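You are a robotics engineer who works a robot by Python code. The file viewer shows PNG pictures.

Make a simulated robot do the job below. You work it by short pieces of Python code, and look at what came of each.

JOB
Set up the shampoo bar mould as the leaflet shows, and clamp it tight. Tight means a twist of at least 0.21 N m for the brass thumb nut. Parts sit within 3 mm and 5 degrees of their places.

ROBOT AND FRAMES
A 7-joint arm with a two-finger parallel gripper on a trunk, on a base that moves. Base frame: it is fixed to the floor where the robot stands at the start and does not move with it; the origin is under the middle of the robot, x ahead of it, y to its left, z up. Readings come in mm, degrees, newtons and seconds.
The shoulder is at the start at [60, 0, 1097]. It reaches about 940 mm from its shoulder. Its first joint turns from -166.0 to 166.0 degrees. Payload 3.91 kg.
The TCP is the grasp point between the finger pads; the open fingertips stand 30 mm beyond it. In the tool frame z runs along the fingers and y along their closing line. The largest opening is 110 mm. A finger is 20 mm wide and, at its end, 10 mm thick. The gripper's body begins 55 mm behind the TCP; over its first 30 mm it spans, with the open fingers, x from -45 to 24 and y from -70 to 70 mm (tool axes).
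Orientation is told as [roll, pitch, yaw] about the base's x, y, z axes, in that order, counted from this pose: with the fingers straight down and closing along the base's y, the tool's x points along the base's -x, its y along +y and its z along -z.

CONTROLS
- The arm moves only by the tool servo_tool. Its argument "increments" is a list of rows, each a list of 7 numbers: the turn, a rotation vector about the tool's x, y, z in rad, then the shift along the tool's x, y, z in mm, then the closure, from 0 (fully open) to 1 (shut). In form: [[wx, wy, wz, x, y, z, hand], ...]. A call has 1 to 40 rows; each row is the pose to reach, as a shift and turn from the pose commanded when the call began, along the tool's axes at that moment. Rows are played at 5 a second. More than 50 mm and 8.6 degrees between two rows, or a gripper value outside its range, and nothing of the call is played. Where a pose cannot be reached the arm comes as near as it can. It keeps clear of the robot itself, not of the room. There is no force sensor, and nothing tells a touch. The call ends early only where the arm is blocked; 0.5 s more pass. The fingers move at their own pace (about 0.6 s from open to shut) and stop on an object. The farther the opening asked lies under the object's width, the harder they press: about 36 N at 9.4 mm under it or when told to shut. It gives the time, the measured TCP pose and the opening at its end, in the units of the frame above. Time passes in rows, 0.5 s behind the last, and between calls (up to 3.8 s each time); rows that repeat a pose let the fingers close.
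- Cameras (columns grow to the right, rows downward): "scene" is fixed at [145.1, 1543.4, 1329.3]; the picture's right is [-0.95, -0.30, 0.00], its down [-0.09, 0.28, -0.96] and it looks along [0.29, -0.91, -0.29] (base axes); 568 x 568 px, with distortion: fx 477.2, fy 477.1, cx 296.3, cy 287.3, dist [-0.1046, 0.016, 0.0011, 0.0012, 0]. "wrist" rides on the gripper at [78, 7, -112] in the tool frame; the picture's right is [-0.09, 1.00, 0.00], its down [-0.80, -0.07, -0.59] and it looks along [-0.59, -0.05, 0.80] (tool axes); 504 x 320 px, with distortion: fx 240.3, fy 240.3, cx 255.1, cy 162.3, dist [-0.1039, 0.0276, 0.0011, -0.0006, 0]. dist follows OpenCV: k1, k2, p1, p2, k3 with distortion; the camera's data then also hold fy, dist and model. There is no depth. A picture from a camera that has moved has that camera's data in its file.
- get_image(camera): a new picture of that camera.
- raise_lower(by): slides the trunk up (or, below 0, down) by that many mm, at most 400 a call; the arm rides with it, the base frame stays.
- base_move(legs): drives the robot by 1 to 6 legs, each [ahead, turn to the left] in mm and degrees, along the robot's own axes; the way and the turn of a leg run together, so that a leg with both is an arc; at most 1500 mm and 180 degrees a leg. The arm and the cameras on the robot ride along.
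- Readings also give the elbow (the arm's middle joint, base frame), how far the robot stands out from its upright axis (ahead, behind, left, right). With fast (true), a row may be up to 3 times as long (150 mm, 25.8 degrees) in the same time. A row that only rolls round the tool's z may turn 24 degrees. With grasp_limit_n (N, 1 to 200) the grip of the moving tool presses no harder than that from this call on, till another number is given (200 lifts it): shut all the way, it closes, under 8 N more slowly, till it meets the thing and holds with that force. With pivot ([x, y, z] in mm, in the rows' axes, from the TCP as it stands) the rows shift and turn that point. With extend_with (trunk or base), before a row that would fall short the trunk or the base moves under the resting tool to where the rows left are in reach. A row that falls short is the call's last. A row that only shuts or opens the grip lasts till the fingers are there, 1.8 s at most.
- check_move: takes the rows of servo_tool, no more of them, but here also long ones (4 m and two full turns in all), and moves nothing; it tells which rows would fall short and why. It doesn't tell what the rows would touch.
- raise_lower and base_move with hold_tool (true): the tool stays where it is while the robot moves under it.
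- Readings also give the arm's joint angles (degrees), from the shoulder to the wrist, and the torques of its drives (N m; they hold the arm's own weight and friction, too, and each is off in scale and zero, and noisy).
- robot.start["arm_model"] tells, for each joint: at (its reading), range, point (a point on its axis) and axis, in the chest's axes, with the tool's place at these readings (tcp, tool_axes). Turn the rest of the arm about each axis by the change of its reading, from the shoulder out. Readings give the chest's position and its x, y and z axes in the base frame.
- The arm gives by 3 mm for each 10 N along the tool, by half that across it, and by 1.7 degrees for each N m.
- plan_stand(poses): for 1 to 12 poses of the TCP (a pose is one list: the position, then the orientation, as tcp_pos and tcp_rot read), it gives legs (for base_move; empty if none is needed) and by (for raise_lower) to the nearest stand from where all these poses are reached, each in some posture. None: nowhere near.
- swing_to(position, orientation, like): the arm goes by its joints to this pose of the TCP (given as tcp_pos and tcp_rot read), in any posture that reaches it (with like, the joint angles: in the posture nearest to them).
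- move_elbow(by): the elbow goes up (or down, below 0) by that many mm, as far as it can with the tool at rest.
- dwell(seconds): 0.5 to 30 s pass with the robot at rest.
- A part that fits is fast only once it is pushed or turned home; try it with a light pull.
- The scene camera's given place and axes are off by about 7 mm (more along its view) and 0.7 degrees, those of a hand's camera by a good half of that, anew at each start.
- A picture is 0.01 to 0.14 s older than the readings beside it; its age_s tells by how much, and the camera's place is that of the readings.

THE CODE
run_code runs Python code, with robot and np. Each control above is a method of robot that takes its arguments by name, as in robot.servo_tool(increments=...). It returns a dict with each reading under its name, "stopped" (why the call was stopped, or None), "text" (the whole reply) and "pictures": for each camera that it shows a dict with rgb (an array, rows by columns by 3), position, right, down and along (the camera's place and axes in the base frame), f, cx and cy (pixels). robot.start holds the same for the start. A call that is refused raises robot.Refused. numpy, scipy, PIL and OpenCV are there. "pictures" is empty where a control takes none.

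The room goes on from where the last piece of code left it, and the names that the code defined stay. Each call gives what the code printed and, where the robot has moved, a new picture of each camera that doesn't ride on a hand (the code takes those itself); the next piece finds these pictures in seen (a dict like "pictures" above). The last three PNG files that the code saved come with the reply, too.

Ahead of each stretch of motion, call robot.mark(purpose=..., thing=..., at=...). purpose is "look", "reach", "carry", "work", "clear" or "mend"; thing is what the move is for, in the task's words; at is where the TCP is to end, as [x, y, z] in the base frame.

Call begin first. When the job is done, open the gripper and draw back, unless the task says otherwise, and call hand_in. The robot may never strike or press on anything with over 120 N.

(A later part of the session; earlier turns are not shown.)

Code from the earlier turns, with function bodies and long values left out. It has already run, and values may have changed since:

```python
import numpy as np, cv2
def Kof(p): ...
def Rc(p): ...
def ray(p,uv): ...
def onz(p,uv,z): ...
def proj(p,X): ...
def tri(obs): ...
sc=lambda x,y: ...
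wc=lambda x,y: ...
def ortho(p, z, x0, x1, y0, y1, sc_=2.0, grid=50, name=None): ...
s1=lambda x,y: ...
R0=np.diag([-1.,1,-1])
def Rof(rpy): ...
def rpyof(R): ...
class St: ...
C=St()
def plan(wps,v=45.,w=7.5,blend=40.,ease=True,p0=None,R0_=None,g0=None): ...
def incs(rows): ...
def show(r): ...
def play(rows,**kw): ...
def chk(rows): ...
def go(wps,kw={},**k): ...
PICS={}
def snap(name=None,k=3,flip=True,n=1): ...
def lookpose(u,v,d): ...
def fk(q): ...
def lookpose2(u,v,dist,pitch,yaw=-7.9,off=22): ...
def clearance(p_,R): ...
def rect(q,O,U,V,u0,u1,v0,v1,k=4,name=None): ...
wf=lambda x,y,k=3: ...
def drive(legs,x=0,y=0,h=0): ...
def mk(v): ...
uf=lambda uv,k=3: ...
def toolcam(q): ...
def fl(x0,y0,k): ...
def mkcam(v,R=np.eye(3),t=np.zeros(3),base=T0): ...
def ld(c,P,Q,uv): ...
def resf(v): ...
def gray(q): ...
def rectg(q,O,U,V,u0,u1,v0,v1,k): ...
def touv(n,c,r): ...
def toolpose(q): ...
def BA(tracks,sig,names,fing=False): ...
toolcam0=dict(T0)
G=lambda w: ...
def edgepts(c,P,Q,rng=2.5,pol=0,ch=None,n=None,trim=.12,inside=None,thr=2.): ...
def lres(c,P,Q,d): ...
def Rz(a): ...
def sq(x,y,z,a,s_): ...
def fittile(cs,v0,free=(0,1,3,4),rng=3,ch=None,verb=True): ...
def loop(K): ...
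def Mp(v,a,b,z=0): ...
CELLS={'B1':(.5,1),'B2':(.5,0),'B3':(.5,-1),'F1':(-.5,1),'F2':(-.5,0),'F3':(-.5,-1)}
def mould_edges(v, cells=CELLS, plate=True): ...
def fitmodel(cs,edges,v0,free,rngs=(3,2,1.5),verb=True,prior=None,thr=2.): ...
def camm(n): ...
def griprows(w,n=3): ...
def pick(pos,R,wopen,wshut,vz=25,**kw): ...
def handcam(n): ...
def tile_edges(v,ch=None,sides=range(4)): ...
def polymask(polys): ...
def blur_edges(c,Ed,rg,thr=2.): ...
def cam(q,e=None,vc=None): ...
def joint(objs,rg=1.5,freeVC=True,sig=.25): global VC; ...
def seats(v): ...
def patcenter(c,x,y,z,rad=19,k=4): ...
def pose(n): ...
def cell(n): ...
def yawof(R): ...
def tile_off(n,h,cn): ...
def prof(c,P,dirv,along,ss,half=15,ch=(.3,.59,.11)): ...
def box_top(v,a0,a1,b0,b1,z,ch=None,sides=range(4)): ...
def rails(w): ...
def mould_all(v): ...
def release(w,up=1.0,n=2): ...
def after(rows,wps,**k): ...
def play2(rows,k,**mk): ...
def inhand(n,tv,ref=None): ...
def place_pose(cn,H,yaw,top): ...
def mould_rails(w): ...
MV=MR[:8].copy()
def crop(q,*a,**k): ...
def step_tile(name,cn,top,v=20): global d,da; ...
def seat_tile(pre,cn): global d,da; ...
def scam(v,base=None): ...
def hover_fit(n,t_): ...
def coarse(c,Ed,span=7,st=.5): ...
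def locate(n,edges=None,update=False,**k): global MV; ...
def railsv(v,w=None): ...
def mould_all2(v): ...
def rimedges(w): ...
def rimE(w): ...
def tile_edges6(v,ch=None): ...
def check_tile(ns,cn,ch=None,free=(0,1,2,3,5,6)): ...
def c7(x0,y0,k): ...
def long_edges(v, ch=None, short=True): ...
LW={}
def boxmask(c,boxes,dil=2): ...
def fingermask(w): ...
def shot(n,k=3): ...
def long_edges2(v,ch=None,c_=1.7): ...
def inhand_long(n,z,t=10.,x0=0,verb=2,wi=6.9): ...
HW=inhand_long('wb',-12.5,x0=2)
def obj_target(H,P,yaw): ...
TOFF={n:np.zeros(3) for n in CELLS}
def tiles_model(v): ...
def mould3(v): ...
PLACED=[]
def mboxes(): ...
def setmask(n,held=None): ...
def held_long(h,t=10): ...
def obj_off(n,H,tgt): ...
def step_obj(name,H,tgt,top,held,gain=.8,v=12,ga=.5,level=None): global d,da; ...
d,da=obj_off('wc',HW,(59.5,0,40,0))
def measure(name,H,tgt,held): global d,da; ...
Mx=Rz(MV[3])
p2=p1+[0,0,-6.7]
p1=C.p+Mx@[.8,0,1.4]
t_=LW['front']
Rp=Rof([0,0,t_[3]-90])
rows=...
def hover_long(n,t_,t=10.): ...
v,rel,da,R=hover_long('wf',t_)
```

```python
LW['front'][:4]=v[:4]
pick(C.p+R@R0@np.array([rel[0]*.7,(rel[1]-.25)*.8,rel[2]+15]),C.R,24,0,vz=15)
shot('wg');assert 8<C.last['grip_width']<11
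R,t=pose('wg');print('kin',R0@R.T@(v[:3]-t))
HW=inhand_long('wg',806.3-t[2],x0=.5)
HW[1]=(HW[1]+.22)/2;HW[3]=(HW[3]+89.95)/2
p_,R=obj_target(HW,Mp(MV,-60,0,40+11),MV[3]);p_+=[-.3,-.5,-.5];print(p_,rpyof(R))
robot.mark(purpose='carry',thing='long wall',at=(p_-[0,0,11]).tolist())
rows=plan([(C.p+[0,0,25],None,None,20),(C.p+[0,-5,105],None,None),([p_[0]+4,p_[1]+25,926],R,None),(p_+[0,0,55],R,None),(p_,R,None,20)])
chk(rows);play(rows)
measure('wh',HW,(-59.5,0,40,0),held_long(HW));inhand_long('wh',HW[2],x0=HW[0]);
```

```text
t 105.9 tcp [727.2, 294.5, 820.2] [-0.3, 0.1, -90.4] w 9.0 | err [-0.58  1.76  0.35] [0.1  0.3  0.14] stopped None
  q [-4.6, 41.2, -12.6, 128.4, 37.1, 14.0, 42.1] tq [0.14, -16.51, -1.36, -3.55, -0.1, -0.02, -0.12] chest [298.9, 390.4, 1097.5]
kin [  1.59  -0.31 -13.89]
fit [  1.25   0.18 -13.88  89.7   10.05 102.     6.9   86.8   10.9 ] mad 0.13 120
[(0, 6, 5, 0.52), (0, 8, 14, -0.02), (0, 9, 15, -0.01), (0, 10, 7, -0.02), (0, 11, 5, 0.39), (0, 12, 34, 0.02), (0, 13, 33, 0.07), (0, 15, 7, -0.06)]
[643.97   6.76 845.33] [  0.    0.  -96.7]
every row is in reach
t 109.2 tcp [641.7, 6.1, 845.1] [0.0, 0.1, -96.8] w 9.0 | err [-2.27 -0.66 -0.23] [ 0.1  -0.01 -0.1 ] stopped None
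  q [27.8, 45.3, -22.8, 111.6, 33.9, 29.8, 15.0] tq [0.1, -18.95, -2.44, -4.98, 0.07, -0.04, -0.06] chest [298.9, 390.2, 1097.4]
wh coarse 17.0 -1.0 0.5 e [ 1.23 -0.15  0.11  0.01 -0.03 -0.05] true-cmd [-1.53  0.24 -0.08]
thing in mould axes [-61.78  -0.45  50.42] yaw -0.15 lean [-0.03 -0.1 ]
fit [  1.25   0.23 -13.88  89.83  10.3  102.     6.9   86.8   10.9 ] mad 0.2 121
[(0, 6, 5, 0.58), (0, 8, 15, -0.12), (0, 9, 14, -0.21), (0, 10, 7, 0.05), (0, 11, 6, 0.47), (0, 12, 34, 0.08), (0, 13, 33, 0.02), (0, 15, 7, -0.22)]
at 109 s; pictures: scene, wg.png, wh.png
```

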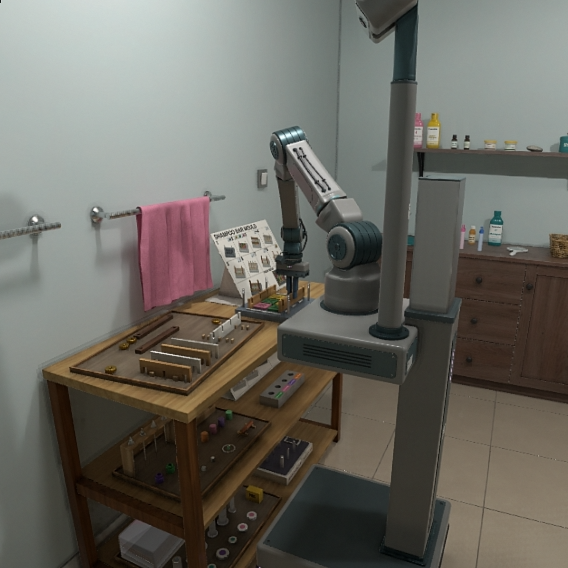

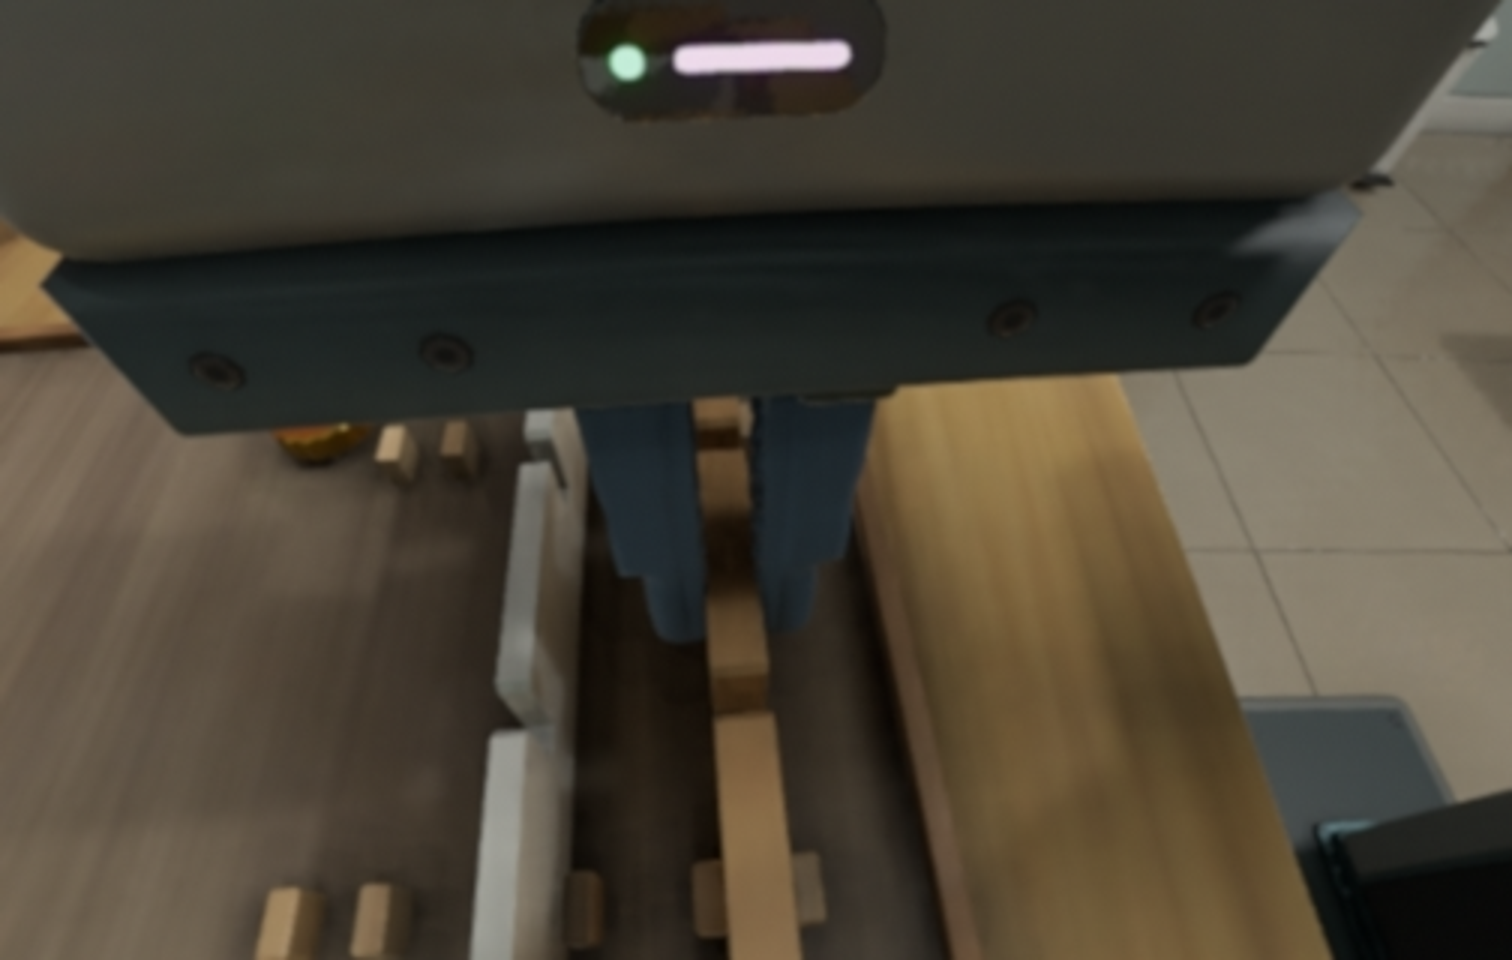

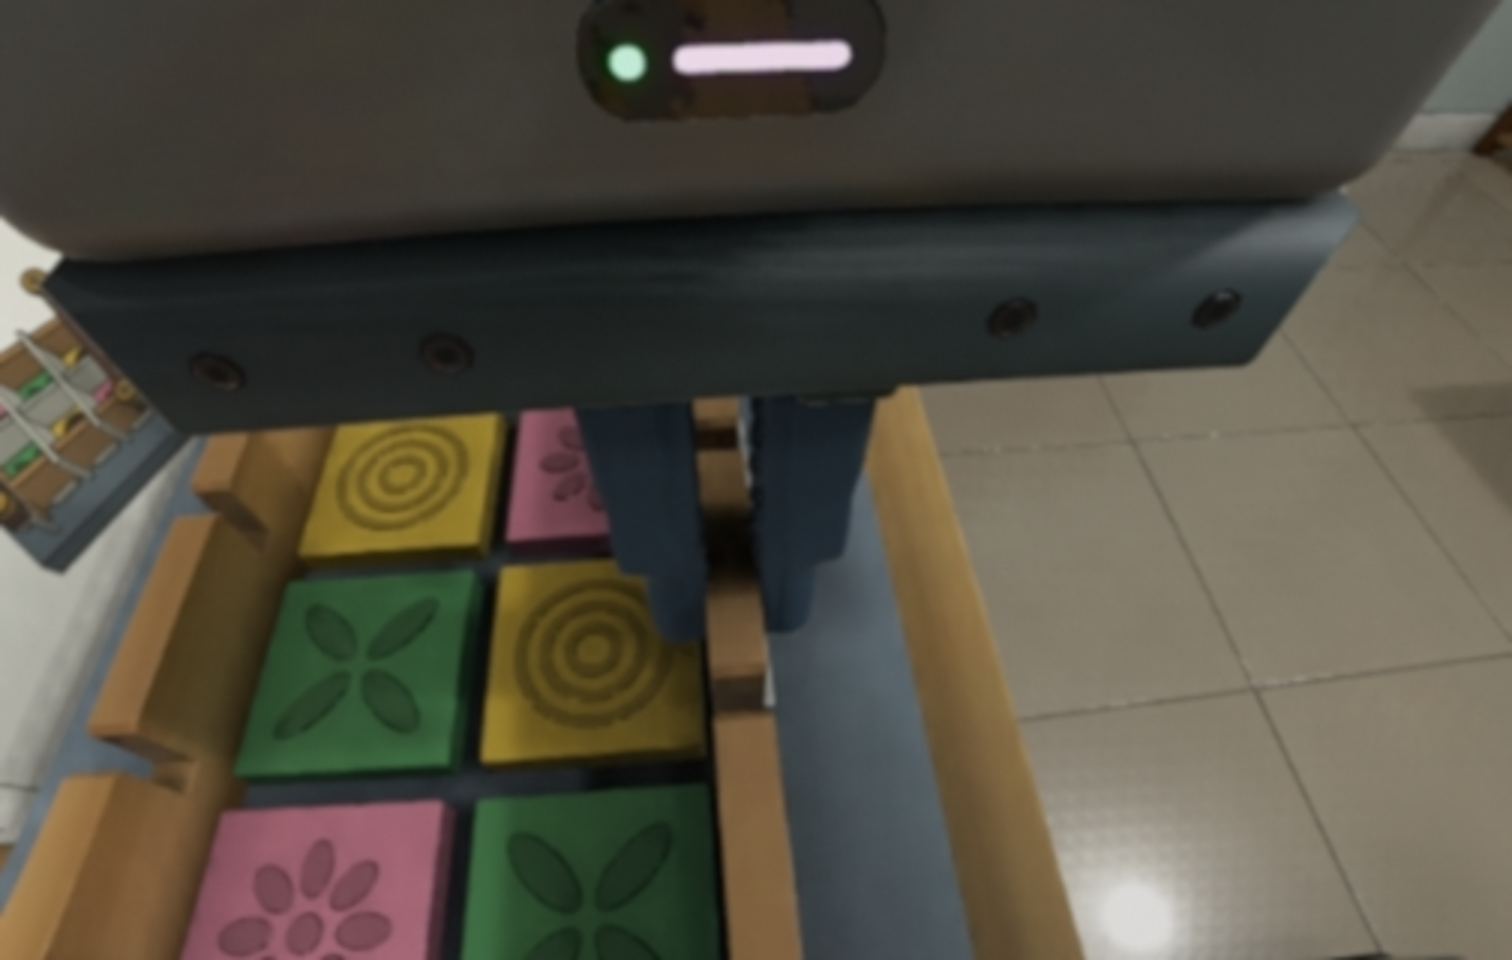

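```python
def fit_placed(ns,x0,t=10.,z=40.,free=(0,1,3)):
    cs=[]
    for n in ns:
        c=cam(n);c['mask']=PICS[n]['fm'];cs.append(c)
    P=Mp(MV,x0,0,z);v=fitmodel(cs,long_edges2,[*P,MV[3],t+.2,102,6.9,86.8,10.9],free,verb=0,thr=3,rngs=(3,2,1.5))
    m=Rz(-MV[3])@(v[:3]-MV[:3]);print('placed',m,'yaw',round(v[3]-MV[3],2));return m
fit_placed(['wh'],59);fit_placed(['wh'],59,free=(0,1,2,3))
p1=C.p+Mx@[1.6,.4,-4.4];p2=p1+Mx@[1.4,0,-.3];p3=p2+[0,0,-6.3]
play([((C.p+p1)/2+Mx@[.5,0,0],C.R,C.g),(p1,C.R,C.g),(p2,C.R,C.g),((p2+p3)/2,C.R,C.g),(p3,C.R,C.g)])
measure('wi',HW,(-59,0,40,0),held_long(HW));inhand_long('wi',HW[2],x0=HW[0]);fit_placed(['wi'],59)
```

```text
placed [58.25 -0.65 40.  ] yaw -0.03
placed [57.8  -0.37 40.51] yaw -0.03
t 110.5 tcp [645.9, 5.3, 836.7] [0.0, 0.1, -96.8] w 9.0 | err [-1.1  -1.5   2.37] [ 0.1  -0.01 -0.1 ] stopped None
  q [28.1, 46.7, -22.1, 110.9, 34.4, 29.1, 14.9] tq [0.19, -16.47, -2.42, -5.07, -0.02, -0.16, -0.1] chest [298.3, 391.6, 1096.4]
wi coarse 16.9 -0.5 0.5 e [ 0.16 -0.39 -0.52  0.01 -0.02 -0.03] true-cmd [-1.56  0.08  1.77]
thing in mould axes [-58.78  -0.21  41.27] yaw -0.08 lean [-0.07 -0.12]
fit [  1.26   0.23 -13.88  89.76  10.02 102.     6.9   86.8   10.9 ] mad 0.15 97
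[(0, 6, 5, 0.53), (0, 8, 13, -0.01), (0, 9, 14, -0.01), (0, 10, 7, 0.01), (0, 11, 5, 0.31), (0, 12, 13, -0.01), (0, 13, 33, -0.06), (0, 15, 7, 0.56)]
placed [58.46 -0.66 40.  ] yaw -0.02
at 110 s; pictures: scene, wi.png
```

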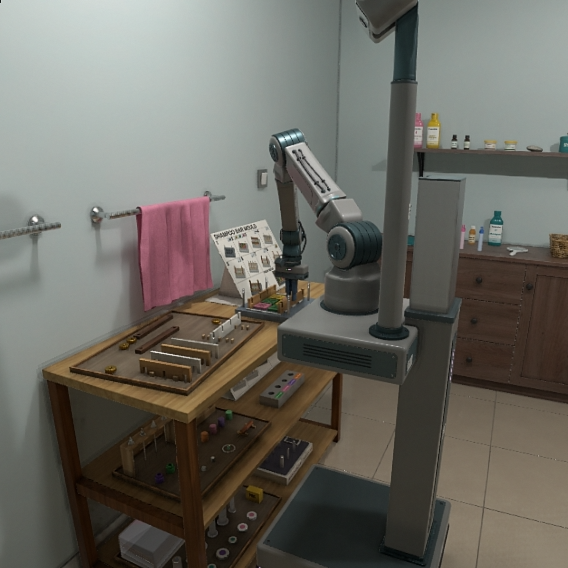

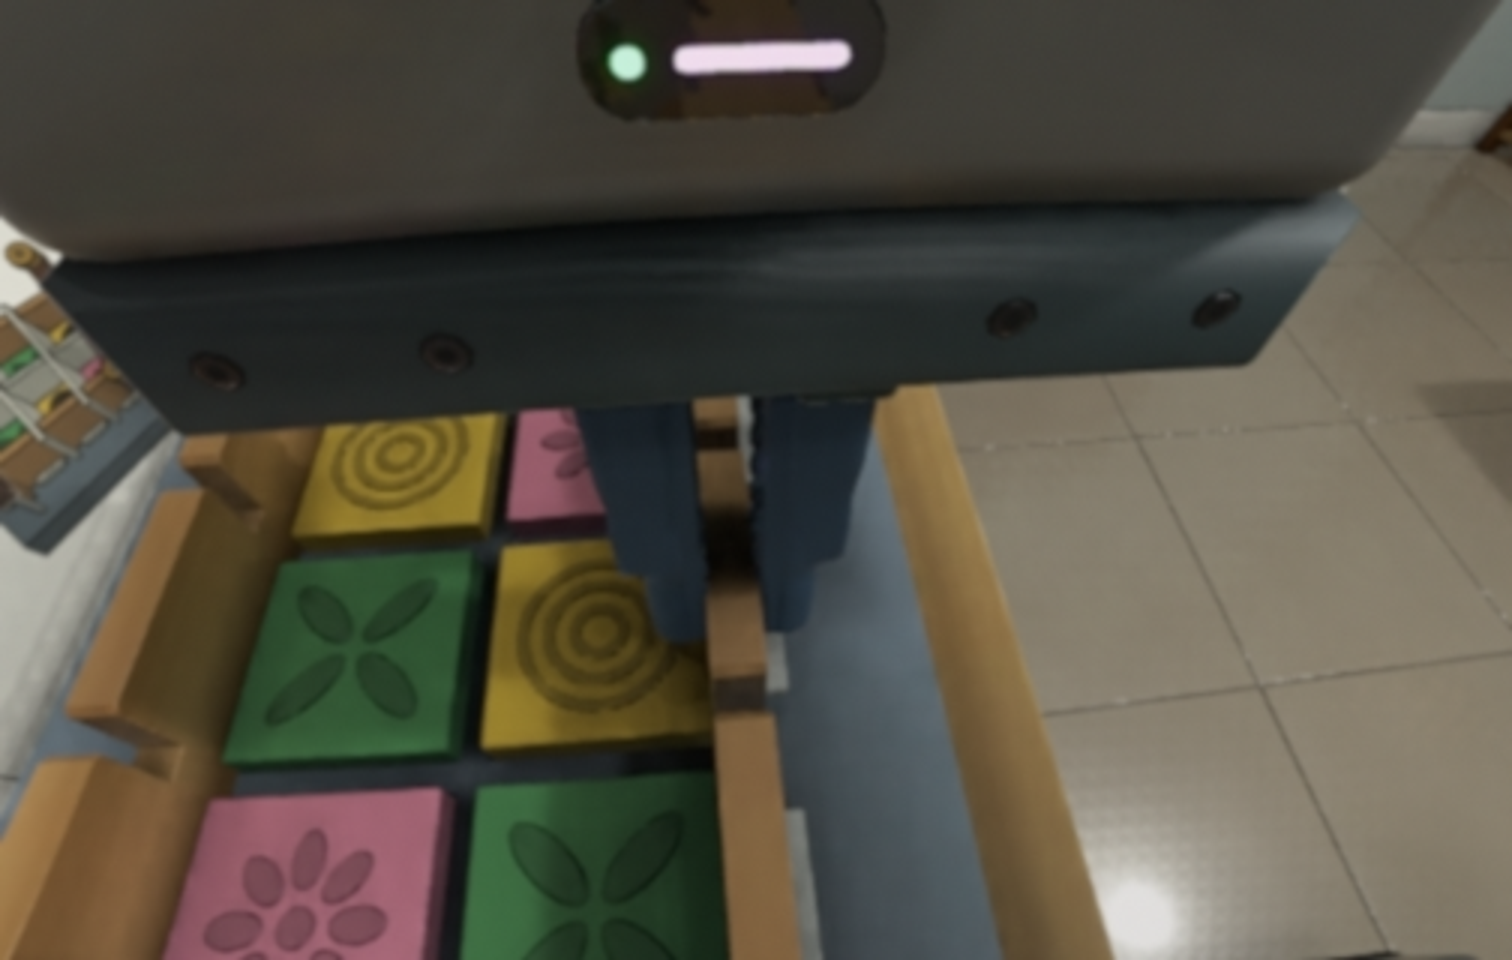

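```python
robot.mark(purpose='clear',thing='long wall',at=(C.p+[0,0,70]).tolist())
p1=C.p+Mx@[0,0,1.2]
rows=[(p1,C.R,G(22))]*2
t_=LW['white'].copy();t_[:2]+=[-.5,0];t_[3]=-.5;Rp=Rof([0,0,t_[3]-90])
rows=after(rows,[(p1+[0,0,30],None,None,25),(p1+[3,12,66],None,None),([745,220,900],Rp,G(22)),([t_[0],t_[1],880],Rp,None),([t_[0],t_[1],850],Rp,None,25)])
robot.mark(purpose='reach',thing='long divider',at=[t_[0],t_[1],820])
play(rows)
PLACED.append(((-59,0,20),(5,102,20)))
v,rel,da,R=hover_long('wj',t_,6)
```

```text
t 113.8 tcp [767.6, 294.1, 851.0] [0.0, -0.1, -90.8] w 21.9 | err [0.75 1.04 1.  ] [-0.1  0.  -0.3] stopped None
  q [-13.3, 40.4, -21.9, 122.1, 36.4, 23.8, 45.8] tq [0.58, -16.71, -2.25, -4.62, -0.13, 0.08, -0.15] chest [298.8, 389.3, 1096.8]
fit [766.44 292.9  806.3   -0.61   6.51 102.     6.9   86.8   10.9 ] mad 0.09 134
[(0, 4, 10, 0.06), (0, 5, 10, 0.09), (0, 6, 3, 0.44), (0, 8, 24, 0.07), (0, 9, 24, -0.01), (0, 10, 3, 0.09), (0, 11, 3, 0.01), (0, 12, 27, -0.0), (0, 13, 26, -0.02), (0, 15, 4, 0.46)]
[  1.54  -0.3  -44.74] 0.15189187471769117
at 114 s; pictures: scene, wj.png
```

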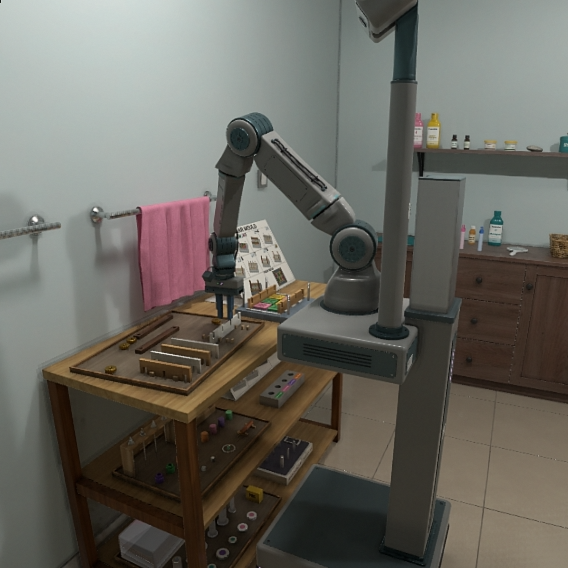

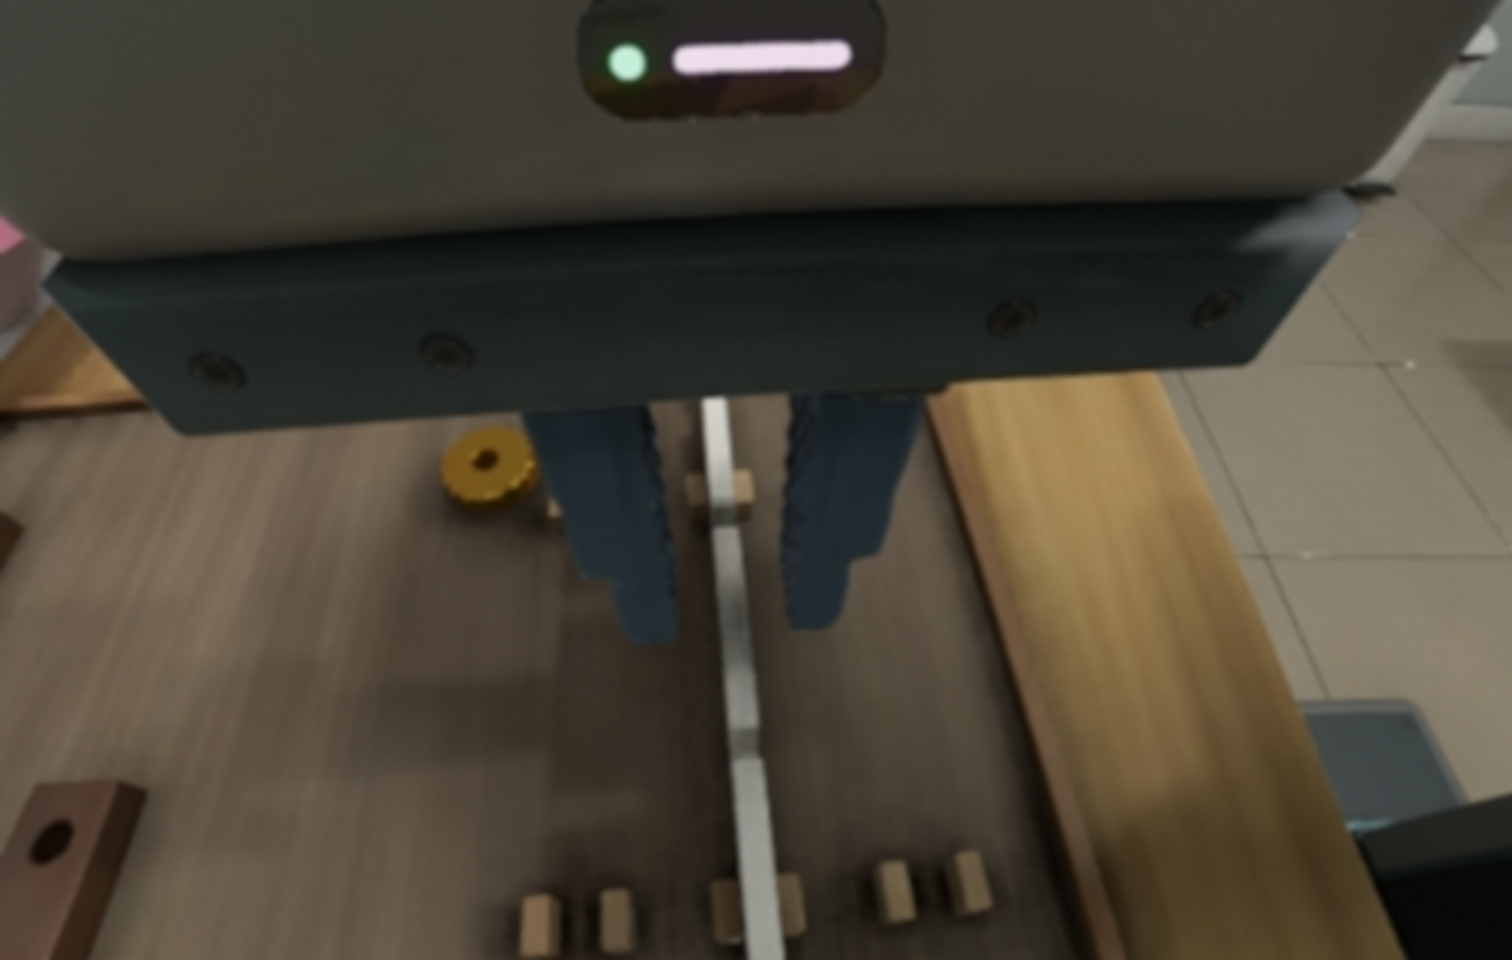

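```python
LW['white'][:4]=v[:4]
pick(C.p+R@R0@np.array([rel[0]*.7,(rel[1]-.25)*.8,rel[2]+15]),C.R,20,0,vz=15)
shot('wk');assert 4<C.last['grip_width']<7
R,t=pose('wk');print('kin',R0@R.T@(v[:3]-t))
HW=inhand_long('wk',806.3-t[2],t=6,x0=.5)
def tile_offsets(ns,upd=False):
    for cn in CELLS:
        g=cell(cn);cs=[cam(n) for n in ns]
        try: v_=fitmodel(cs,tile_edges,[g[0],g[1],g[2]+7.85,MV[3],49.5],(0,1,3),verb=0,rngs=(2,1.5),prior=lambda w:[(w[0]-g[0])*.5,(w[1]-g[1])*.5,(w[3]-MV[3])*.5])
        except Exception as e_: print(cn,e_);continue
        o=np.r_[(Rz(-MV[3])@(v_[:3]-g))[:2],v_[3]-MV[3]];print(cn,o,end='; ')
        if upd: TOFF[cn]=o
    print()
for ns in(['wc'],['we'],['wh'],['wi']): tile_offsets(ns)
```

```text
t 115.8 tcp [768.0, 292.5, 821.0] [0.0, -0.2, -90.5] w 5.0 | err [1.6  0.55 0.74] [-0.2  0.   0. ] stopped None
  q [-10.1, 44.2, -18.1, 121.4, 38.7, 20.0, 43.3] tq [0.94, -16.86, -1.82, -3.52, -0.02, 0.04, -0.16] chest [298.9, 389.4, 1096.8]
kin [  0.47   0.01 -14.37]
fit [  0.48   0.33 -14.37  89.88   6.21 102.     6.9   86.8   10.9 ] mad 0.12 111
[(0, 6, 1, 1.04), (0, 8, 19, -0.17), (0, 9, 15, -1.37), (0, 10, 4, 0.07), (0, 11, 3, -0.15), (0, 12, 33, 0.05), (0, 13, 32, 0.02), (0, 15, 4, 0.84)]
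B1 [-0.35  0.    0.04]; B2 [-0.27  0.05 -0.26]; B3 [-0.68  0.1  -0.04]; F1 [-0.19  0.43 -0.  ]; F2 [-0.04 -0.22  0.22]; F3 [-0.4  -0.27  0.21]; 
B1 [-0.41  0.07  0.06]; B2 [-0.41  0.02 -0.09]; B3 [-0.67  0.1  -0.05]; F1 [-0.27  0.45  0.1 ]; F2 [-0.09 -0.21  0.27]; F3 [-0.45 -0.22  0.11]; 
B1 [-0.37  0.01  0.04]; B2 [-0.32  0.13  0.24]; B3 [-0.77  0.07 -0.01]; F1 [-0.19  0.28  0.22]; F2 [ 0.03 -0.17  0.21]; F3 [-0.37 -0.4   0.13]; 
B1 [-0.34  0.05  0.18]; B2 [-0.11  0.1   0.08]; B3 [-0.51  0.05  0.15]; F1 [-0.06  0.32  0.15]; F2 [ 0.18 -0.25  0.22]; F3 [ 0.18 -0.46  0.2 ];
at 116 s; pictures: scene, wk.png
```

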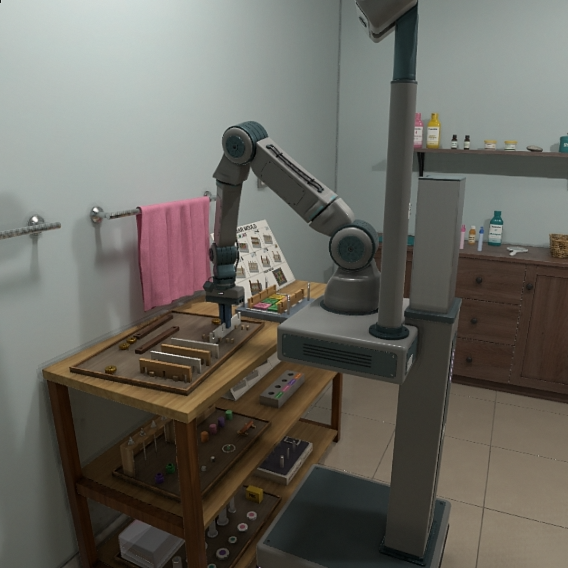

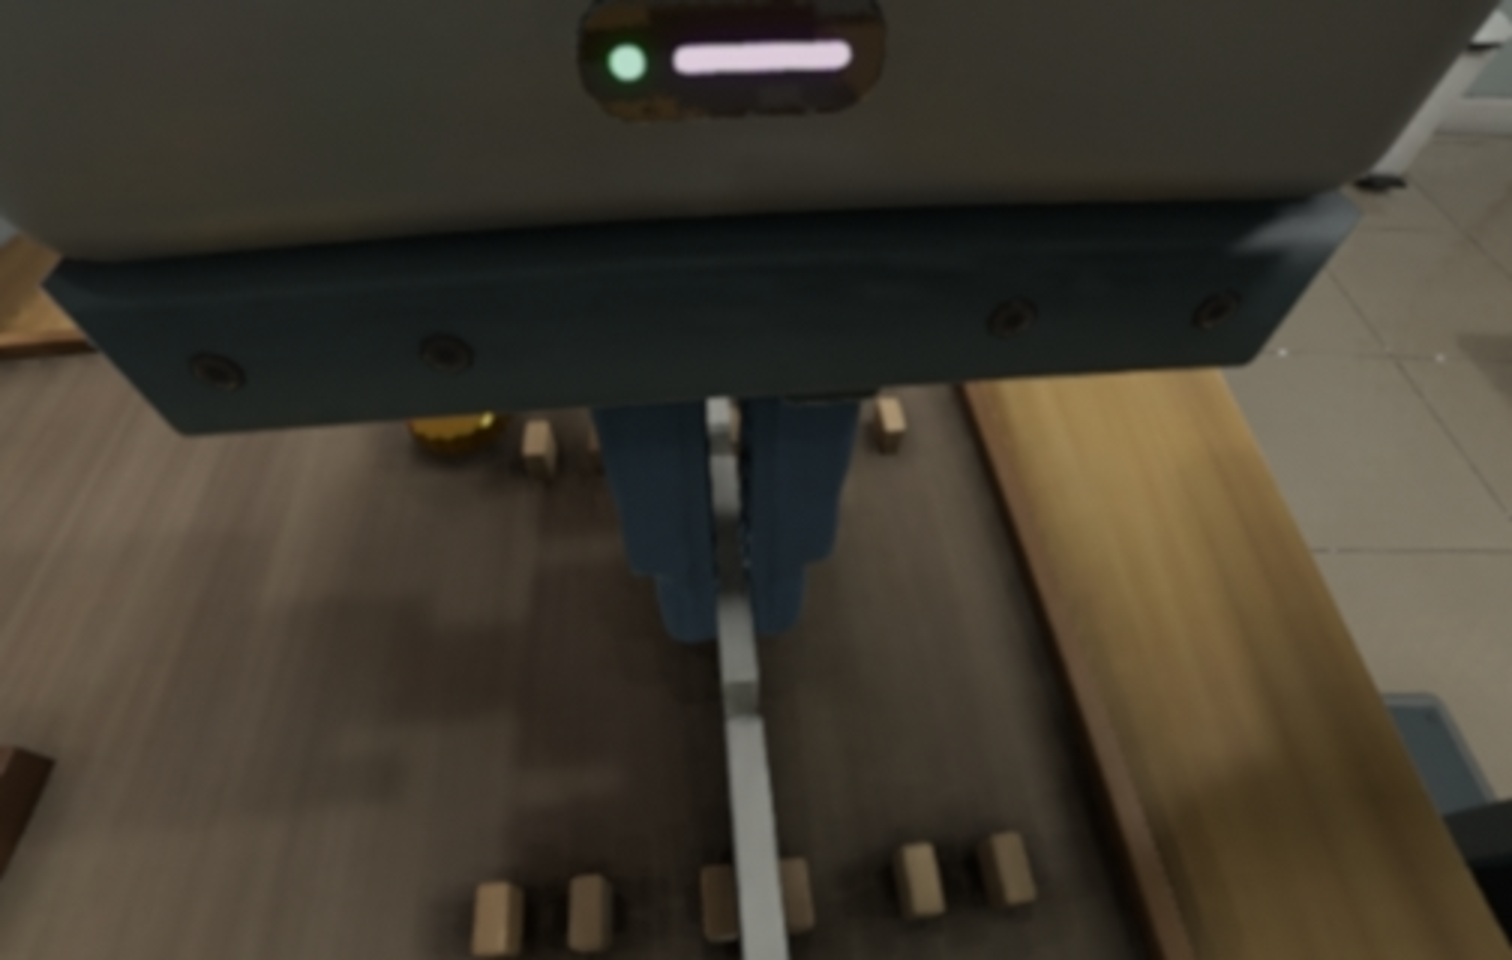

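```python
for cn,o in dict(B1=(-.4,0,.05),B2=(-.35,.05,0),B3=(-.65,.1,0),F1=(-.2,.4,.1),F2=(0,-.2,.2),F3=(-.1,-.35,.15)).items(): TOFF[cn]=np.array(o)
HW[1]=.28;HW[3]=89.88;TG=(-.25,-.2,41,0)
p_,R=obj_target(HW,Mp(MV,-.25,-.2,41+12),MV[3]);p_+=[0,-.3,-.4];print(p_,rpyof(R))
robot.mark(purpose='carry',thing='long divider',at=(p_-[0,0,12]).tolist())
rows=plan([(C.p+[0,0,25],None,None,20),(C.p+[0,-5,100],None,None),([p_[0]+4,p_[1]+25,922],R,None),(p_+[0,0,55],R,None),(p_,R,None,20)])
play(rows)
measure('wl',HW,TG,held_long(HW,6));inhand_long('wl',HW[2],t=6,x0=HW[0]);fit_placed(['wl'],59);fit_placed(['wl'],-59);tile_offsets(['wl'])
```

```text
[703.4   -1.14 847.91] [  0.     0.   -96.75]
t 118.9 tcp [702.4, -0.2, 849.3] [-0.2, -0.2, -96.7] w 5.0 | err [-1.    0.94  1.39] [-0.18  0.22  0.05] stopped None
  q [22.1, 49.3, -25.4, 102.2, 33.2, 36.2, 22.3] tq [0.38, -20.76, -3.29, -4.77, -0.05, -0.09, -0.11] chest [299.0, 389.3, 1096.8]
wl coarse 12.4 -0.5 1.0 e [ 1.1  -1.08 -0.16  0.02 -0.02  0.03] true-cmd [-0.47  0.16  2.05]
thing in mould axes [-0.76 -0.43 54.65] yaw 0.06 lean [0.23 0.13]
fit [  0.39   0.34 -14.37  89.92   6.27 102.     6.9   86.8   10.9 ] mad 0.07 104
[(0, 6, 3, 0.61), (0, 8, 16, -0.12), (0, 9, 10, -0.11), (0, 10, 4, -0.1), (0, 11, 3, 0.01), (0, 12, 33, 0.0), (0, 13, 32, -0.0), (0, 15, 3, -0.94)]
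placed [58.28 -0.56 40.  ] yaw 0.12
placed [-58.63  -0.78  40.  ] yaw 0.12
B1 [-0.    0.04  0.1 ]; B2 [ 0.   -0.02  0.2 ]; B3 [ 0.   -0.1   0.86]; F1 [-0.04  0.58  0.5 ]; F2 [ 0.   -0.14  0.33]; F3 [ 0.02 -0.41  0.14];
at 119 s; pictures: scene, wl.png
```

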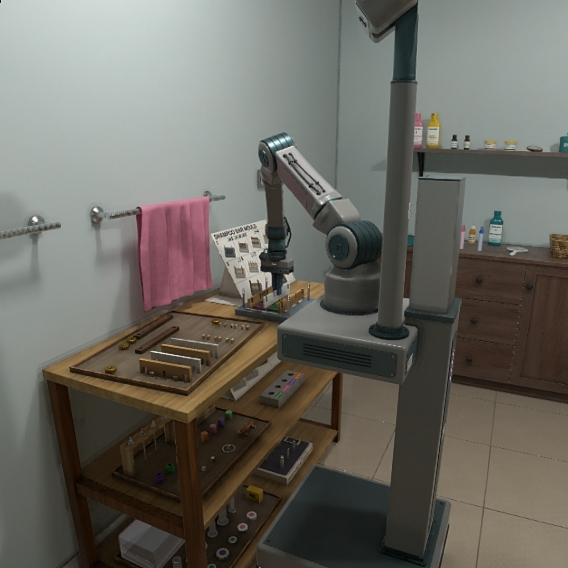

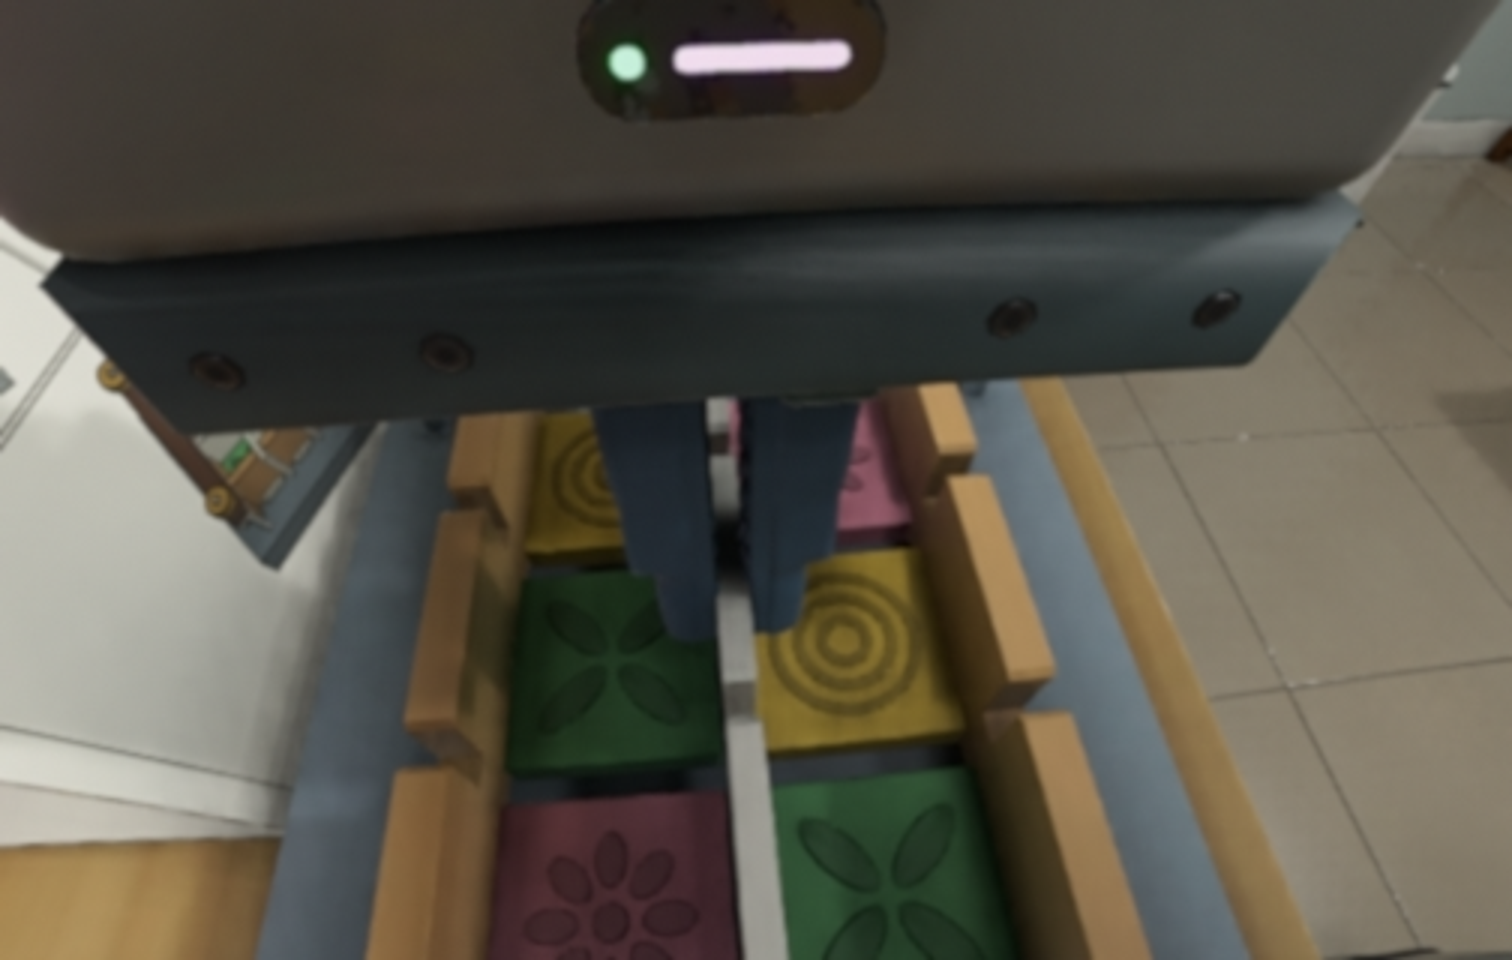

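```python
WALLS={'back':[58.35,-.6,40.3,0,10],'front':[-58.7,-.7,40.3,0,10]}
def walls_model(v):
    E=[]
    for n,(a,b,z,yw,t) in WALLS.items():
        P=Mp(v,a,b,z)
        if n in('back','front','white'): E+=long_edges2([*P,v[3]+yw,t+.2,102,6.9,86.8,10.9])
        else: E+=cross_edges([*P,v[3]+yw,t+.2,HLC])
    return E
def mould4(v): return mould3(v)+walls_model(v)
def blur_edges(c,Ed,rg,thr=2.):
    E=[];ch_=dict(c)
    if c.get('mask_hi') is not None: ch_['mask']=c['mask_hi']
    for i,(P,Q,pol,ins,ch) in enumerate(Ed):
        u=edgepts(ch_ if P[2]>MV[2]+30 else c,P,Q,rg,pol,ch,inside=ins,thr=thr)
        if len(u)>=3: E.append((i,ray(toolcam0,u)))
    return E
def setmask(n,held=None):
    q=PICS[n];m=q['fm']
    if held is not None: m=m|boxmask(handcam(n),held,3)
    B=mboxes();q['mask_hi']=m|boxmask(cam(n),B[len(PLACED):]+HIGH(),3);q['mask']=m|boxmask(cam(n),B+HIGH(),3)
HIGH=lambda:[]
def measure(name,H,tgt,held,take=True):
    global d,da
    if take: shot(name)
    setmask(name,held);c=cam(name,np.zeros(6))
    locate(name,mould4);d,da=obj_off(name,H,tgt)
def step_obj(name,H,tgt,top,held,gain=.8,v=12,ga=.5,level=None):
    dd=Rz(MV[3])@np.array([d[0]*gain,d[1]*gain,d[2]+tgt[2]-top])
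    Rn=Rz(-da*ga)@C.R
    if level is not None: Rn=level@Rn
    go([(C.p-dd+(C.R-Rn)@R0@H[:3],Rn,None,v)]);measure(name,H,tgt,held)
HW[1]=.32;HW[3]=89.9;TG=(-.15,-.5,41,0)
measure('wl',HW,TG,held_long(HW,6),False)
step_obj('wm',HW,TG,50.3,held_long(HW,6),gain=.7)
```

```text
wl coarse 12.4 -0.5 1.0 e [ 1.11 -1.03  0.2   0.08 -0.03 -0.03] true-cmd [-0.46  0.21  2.4 ]
thing in mould axes [-0.71 -0.36 55.  ] yaw 0.01 lean [0.23 0.07]
t 119.7 tcp [704.1, -3.0, 844.1] [-0.2, -0.2, -96.6] w 5.0 | err [ 0.32 -1.72  0.88] [-0.18  0.22  0.16] stopped None
  q [22.3, 50.1, -25.1, 101.9, 33.5, 35.6, 22.3] tq [0.87, -20.46, -3.28, -5.37, -0.03, 0.1, -0.1] chest [299.0, 389.2, 1096.8]
wm coarse 13.9 -0.5 -1.0 e [ 0.44  0.86 -0.36  0.1  -0.02 -0.08] true-cmd [0.1  0.09 0.72]
thing in mould axes [ 0.26 -0.52 48.62] yaw -0.0 lean [0.2  0.09]
at 120 s; pictures: scene, wm.png
```

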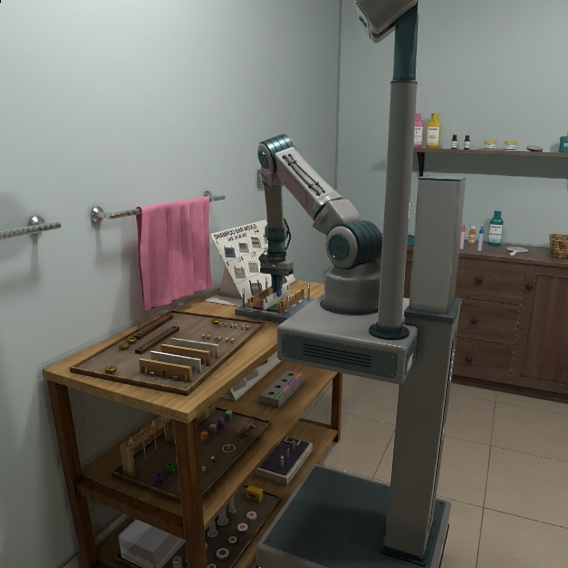

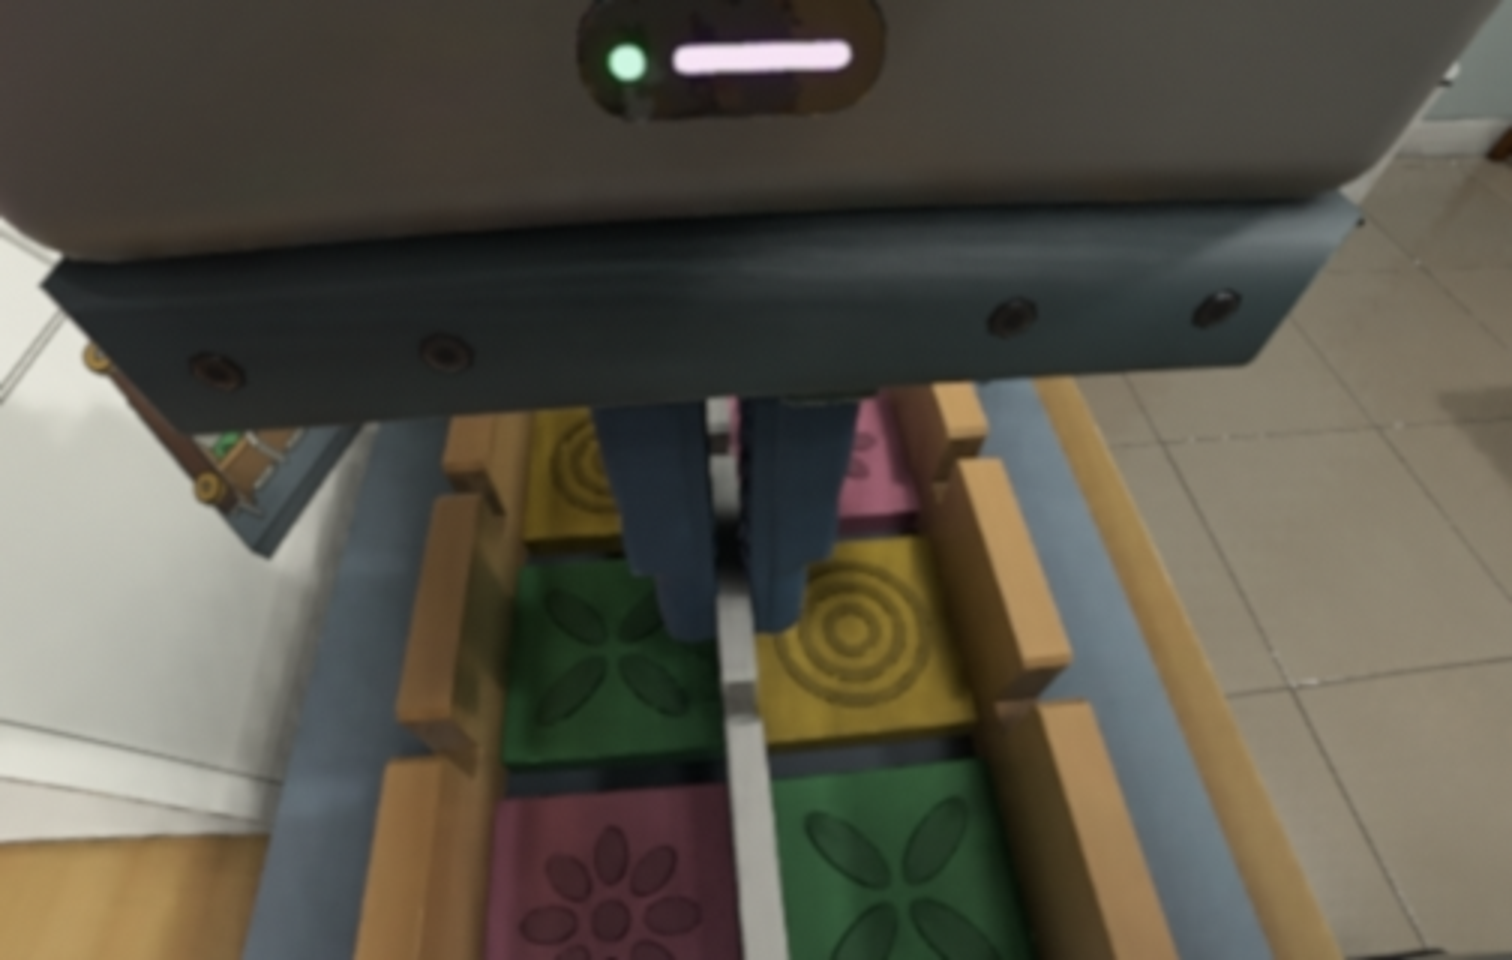

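```python
step_obj('wn',HW,TG,45.3,held_long(HW,6),gain=.6,v=3)
if d[2]+41<46.8:
    step_obj('wo',HW,TG,40.0,held_long(HW,6),gain=.5,v=4)
```

```text
t 120.4 tcp [702.7, -1.9, 841.8] [-0.2, 0.0, -96.6] w 5.0 | err [-0.84 -0.65  1.9 ] [0.02 0.2  0.16] stopped None
  q [22.4, 50.2, -24.9, 102.0, 33.6, 35.4, 22.1] tq [0.66, -19.62, -3.14, -5.53, 0.06, -0.05, -0.09] chest [298.9, 389.3, 1096.8]
wn coarse 13.7 -0.5 0.0 e [ 0.78  0.21  0.07  0.07 -0.03 -0.07] true-cmd [0.12 0.79 2.07]
thing in mould axes [-0.05  0.22 46.65] yaw 0.05 lean [ 0.19 -0.04]
t 121.2 tcp [703.4, -0.8, 836.8] [-0.1, -0.1, -96.6] w 5.0 | err [-0.04  0.8   3.55] [-0.09  0.11  0.19] stopped None
  q [22.7, 50.8, -24.5, 101.9, 33.9, 34.8, 21.9] tq [-0.05, -18.0, -2.73, -4.15, -0.09, -0.03, -0.01] chest [298.5, 389.6, 1097.0]
wo coarse 13.7 -1.0 1.0 e [ 0.86 -1.09  0.04  0.06 -0.03 -0.1 ] true-cmd [0.27 0.93 3.9 ]
thing in mould axes [ 0.06 -0.01 41.84] yaw 0.01 lean [0.09 0.09]
at 121 s; pictures: scene, wn.png, wo.png
```

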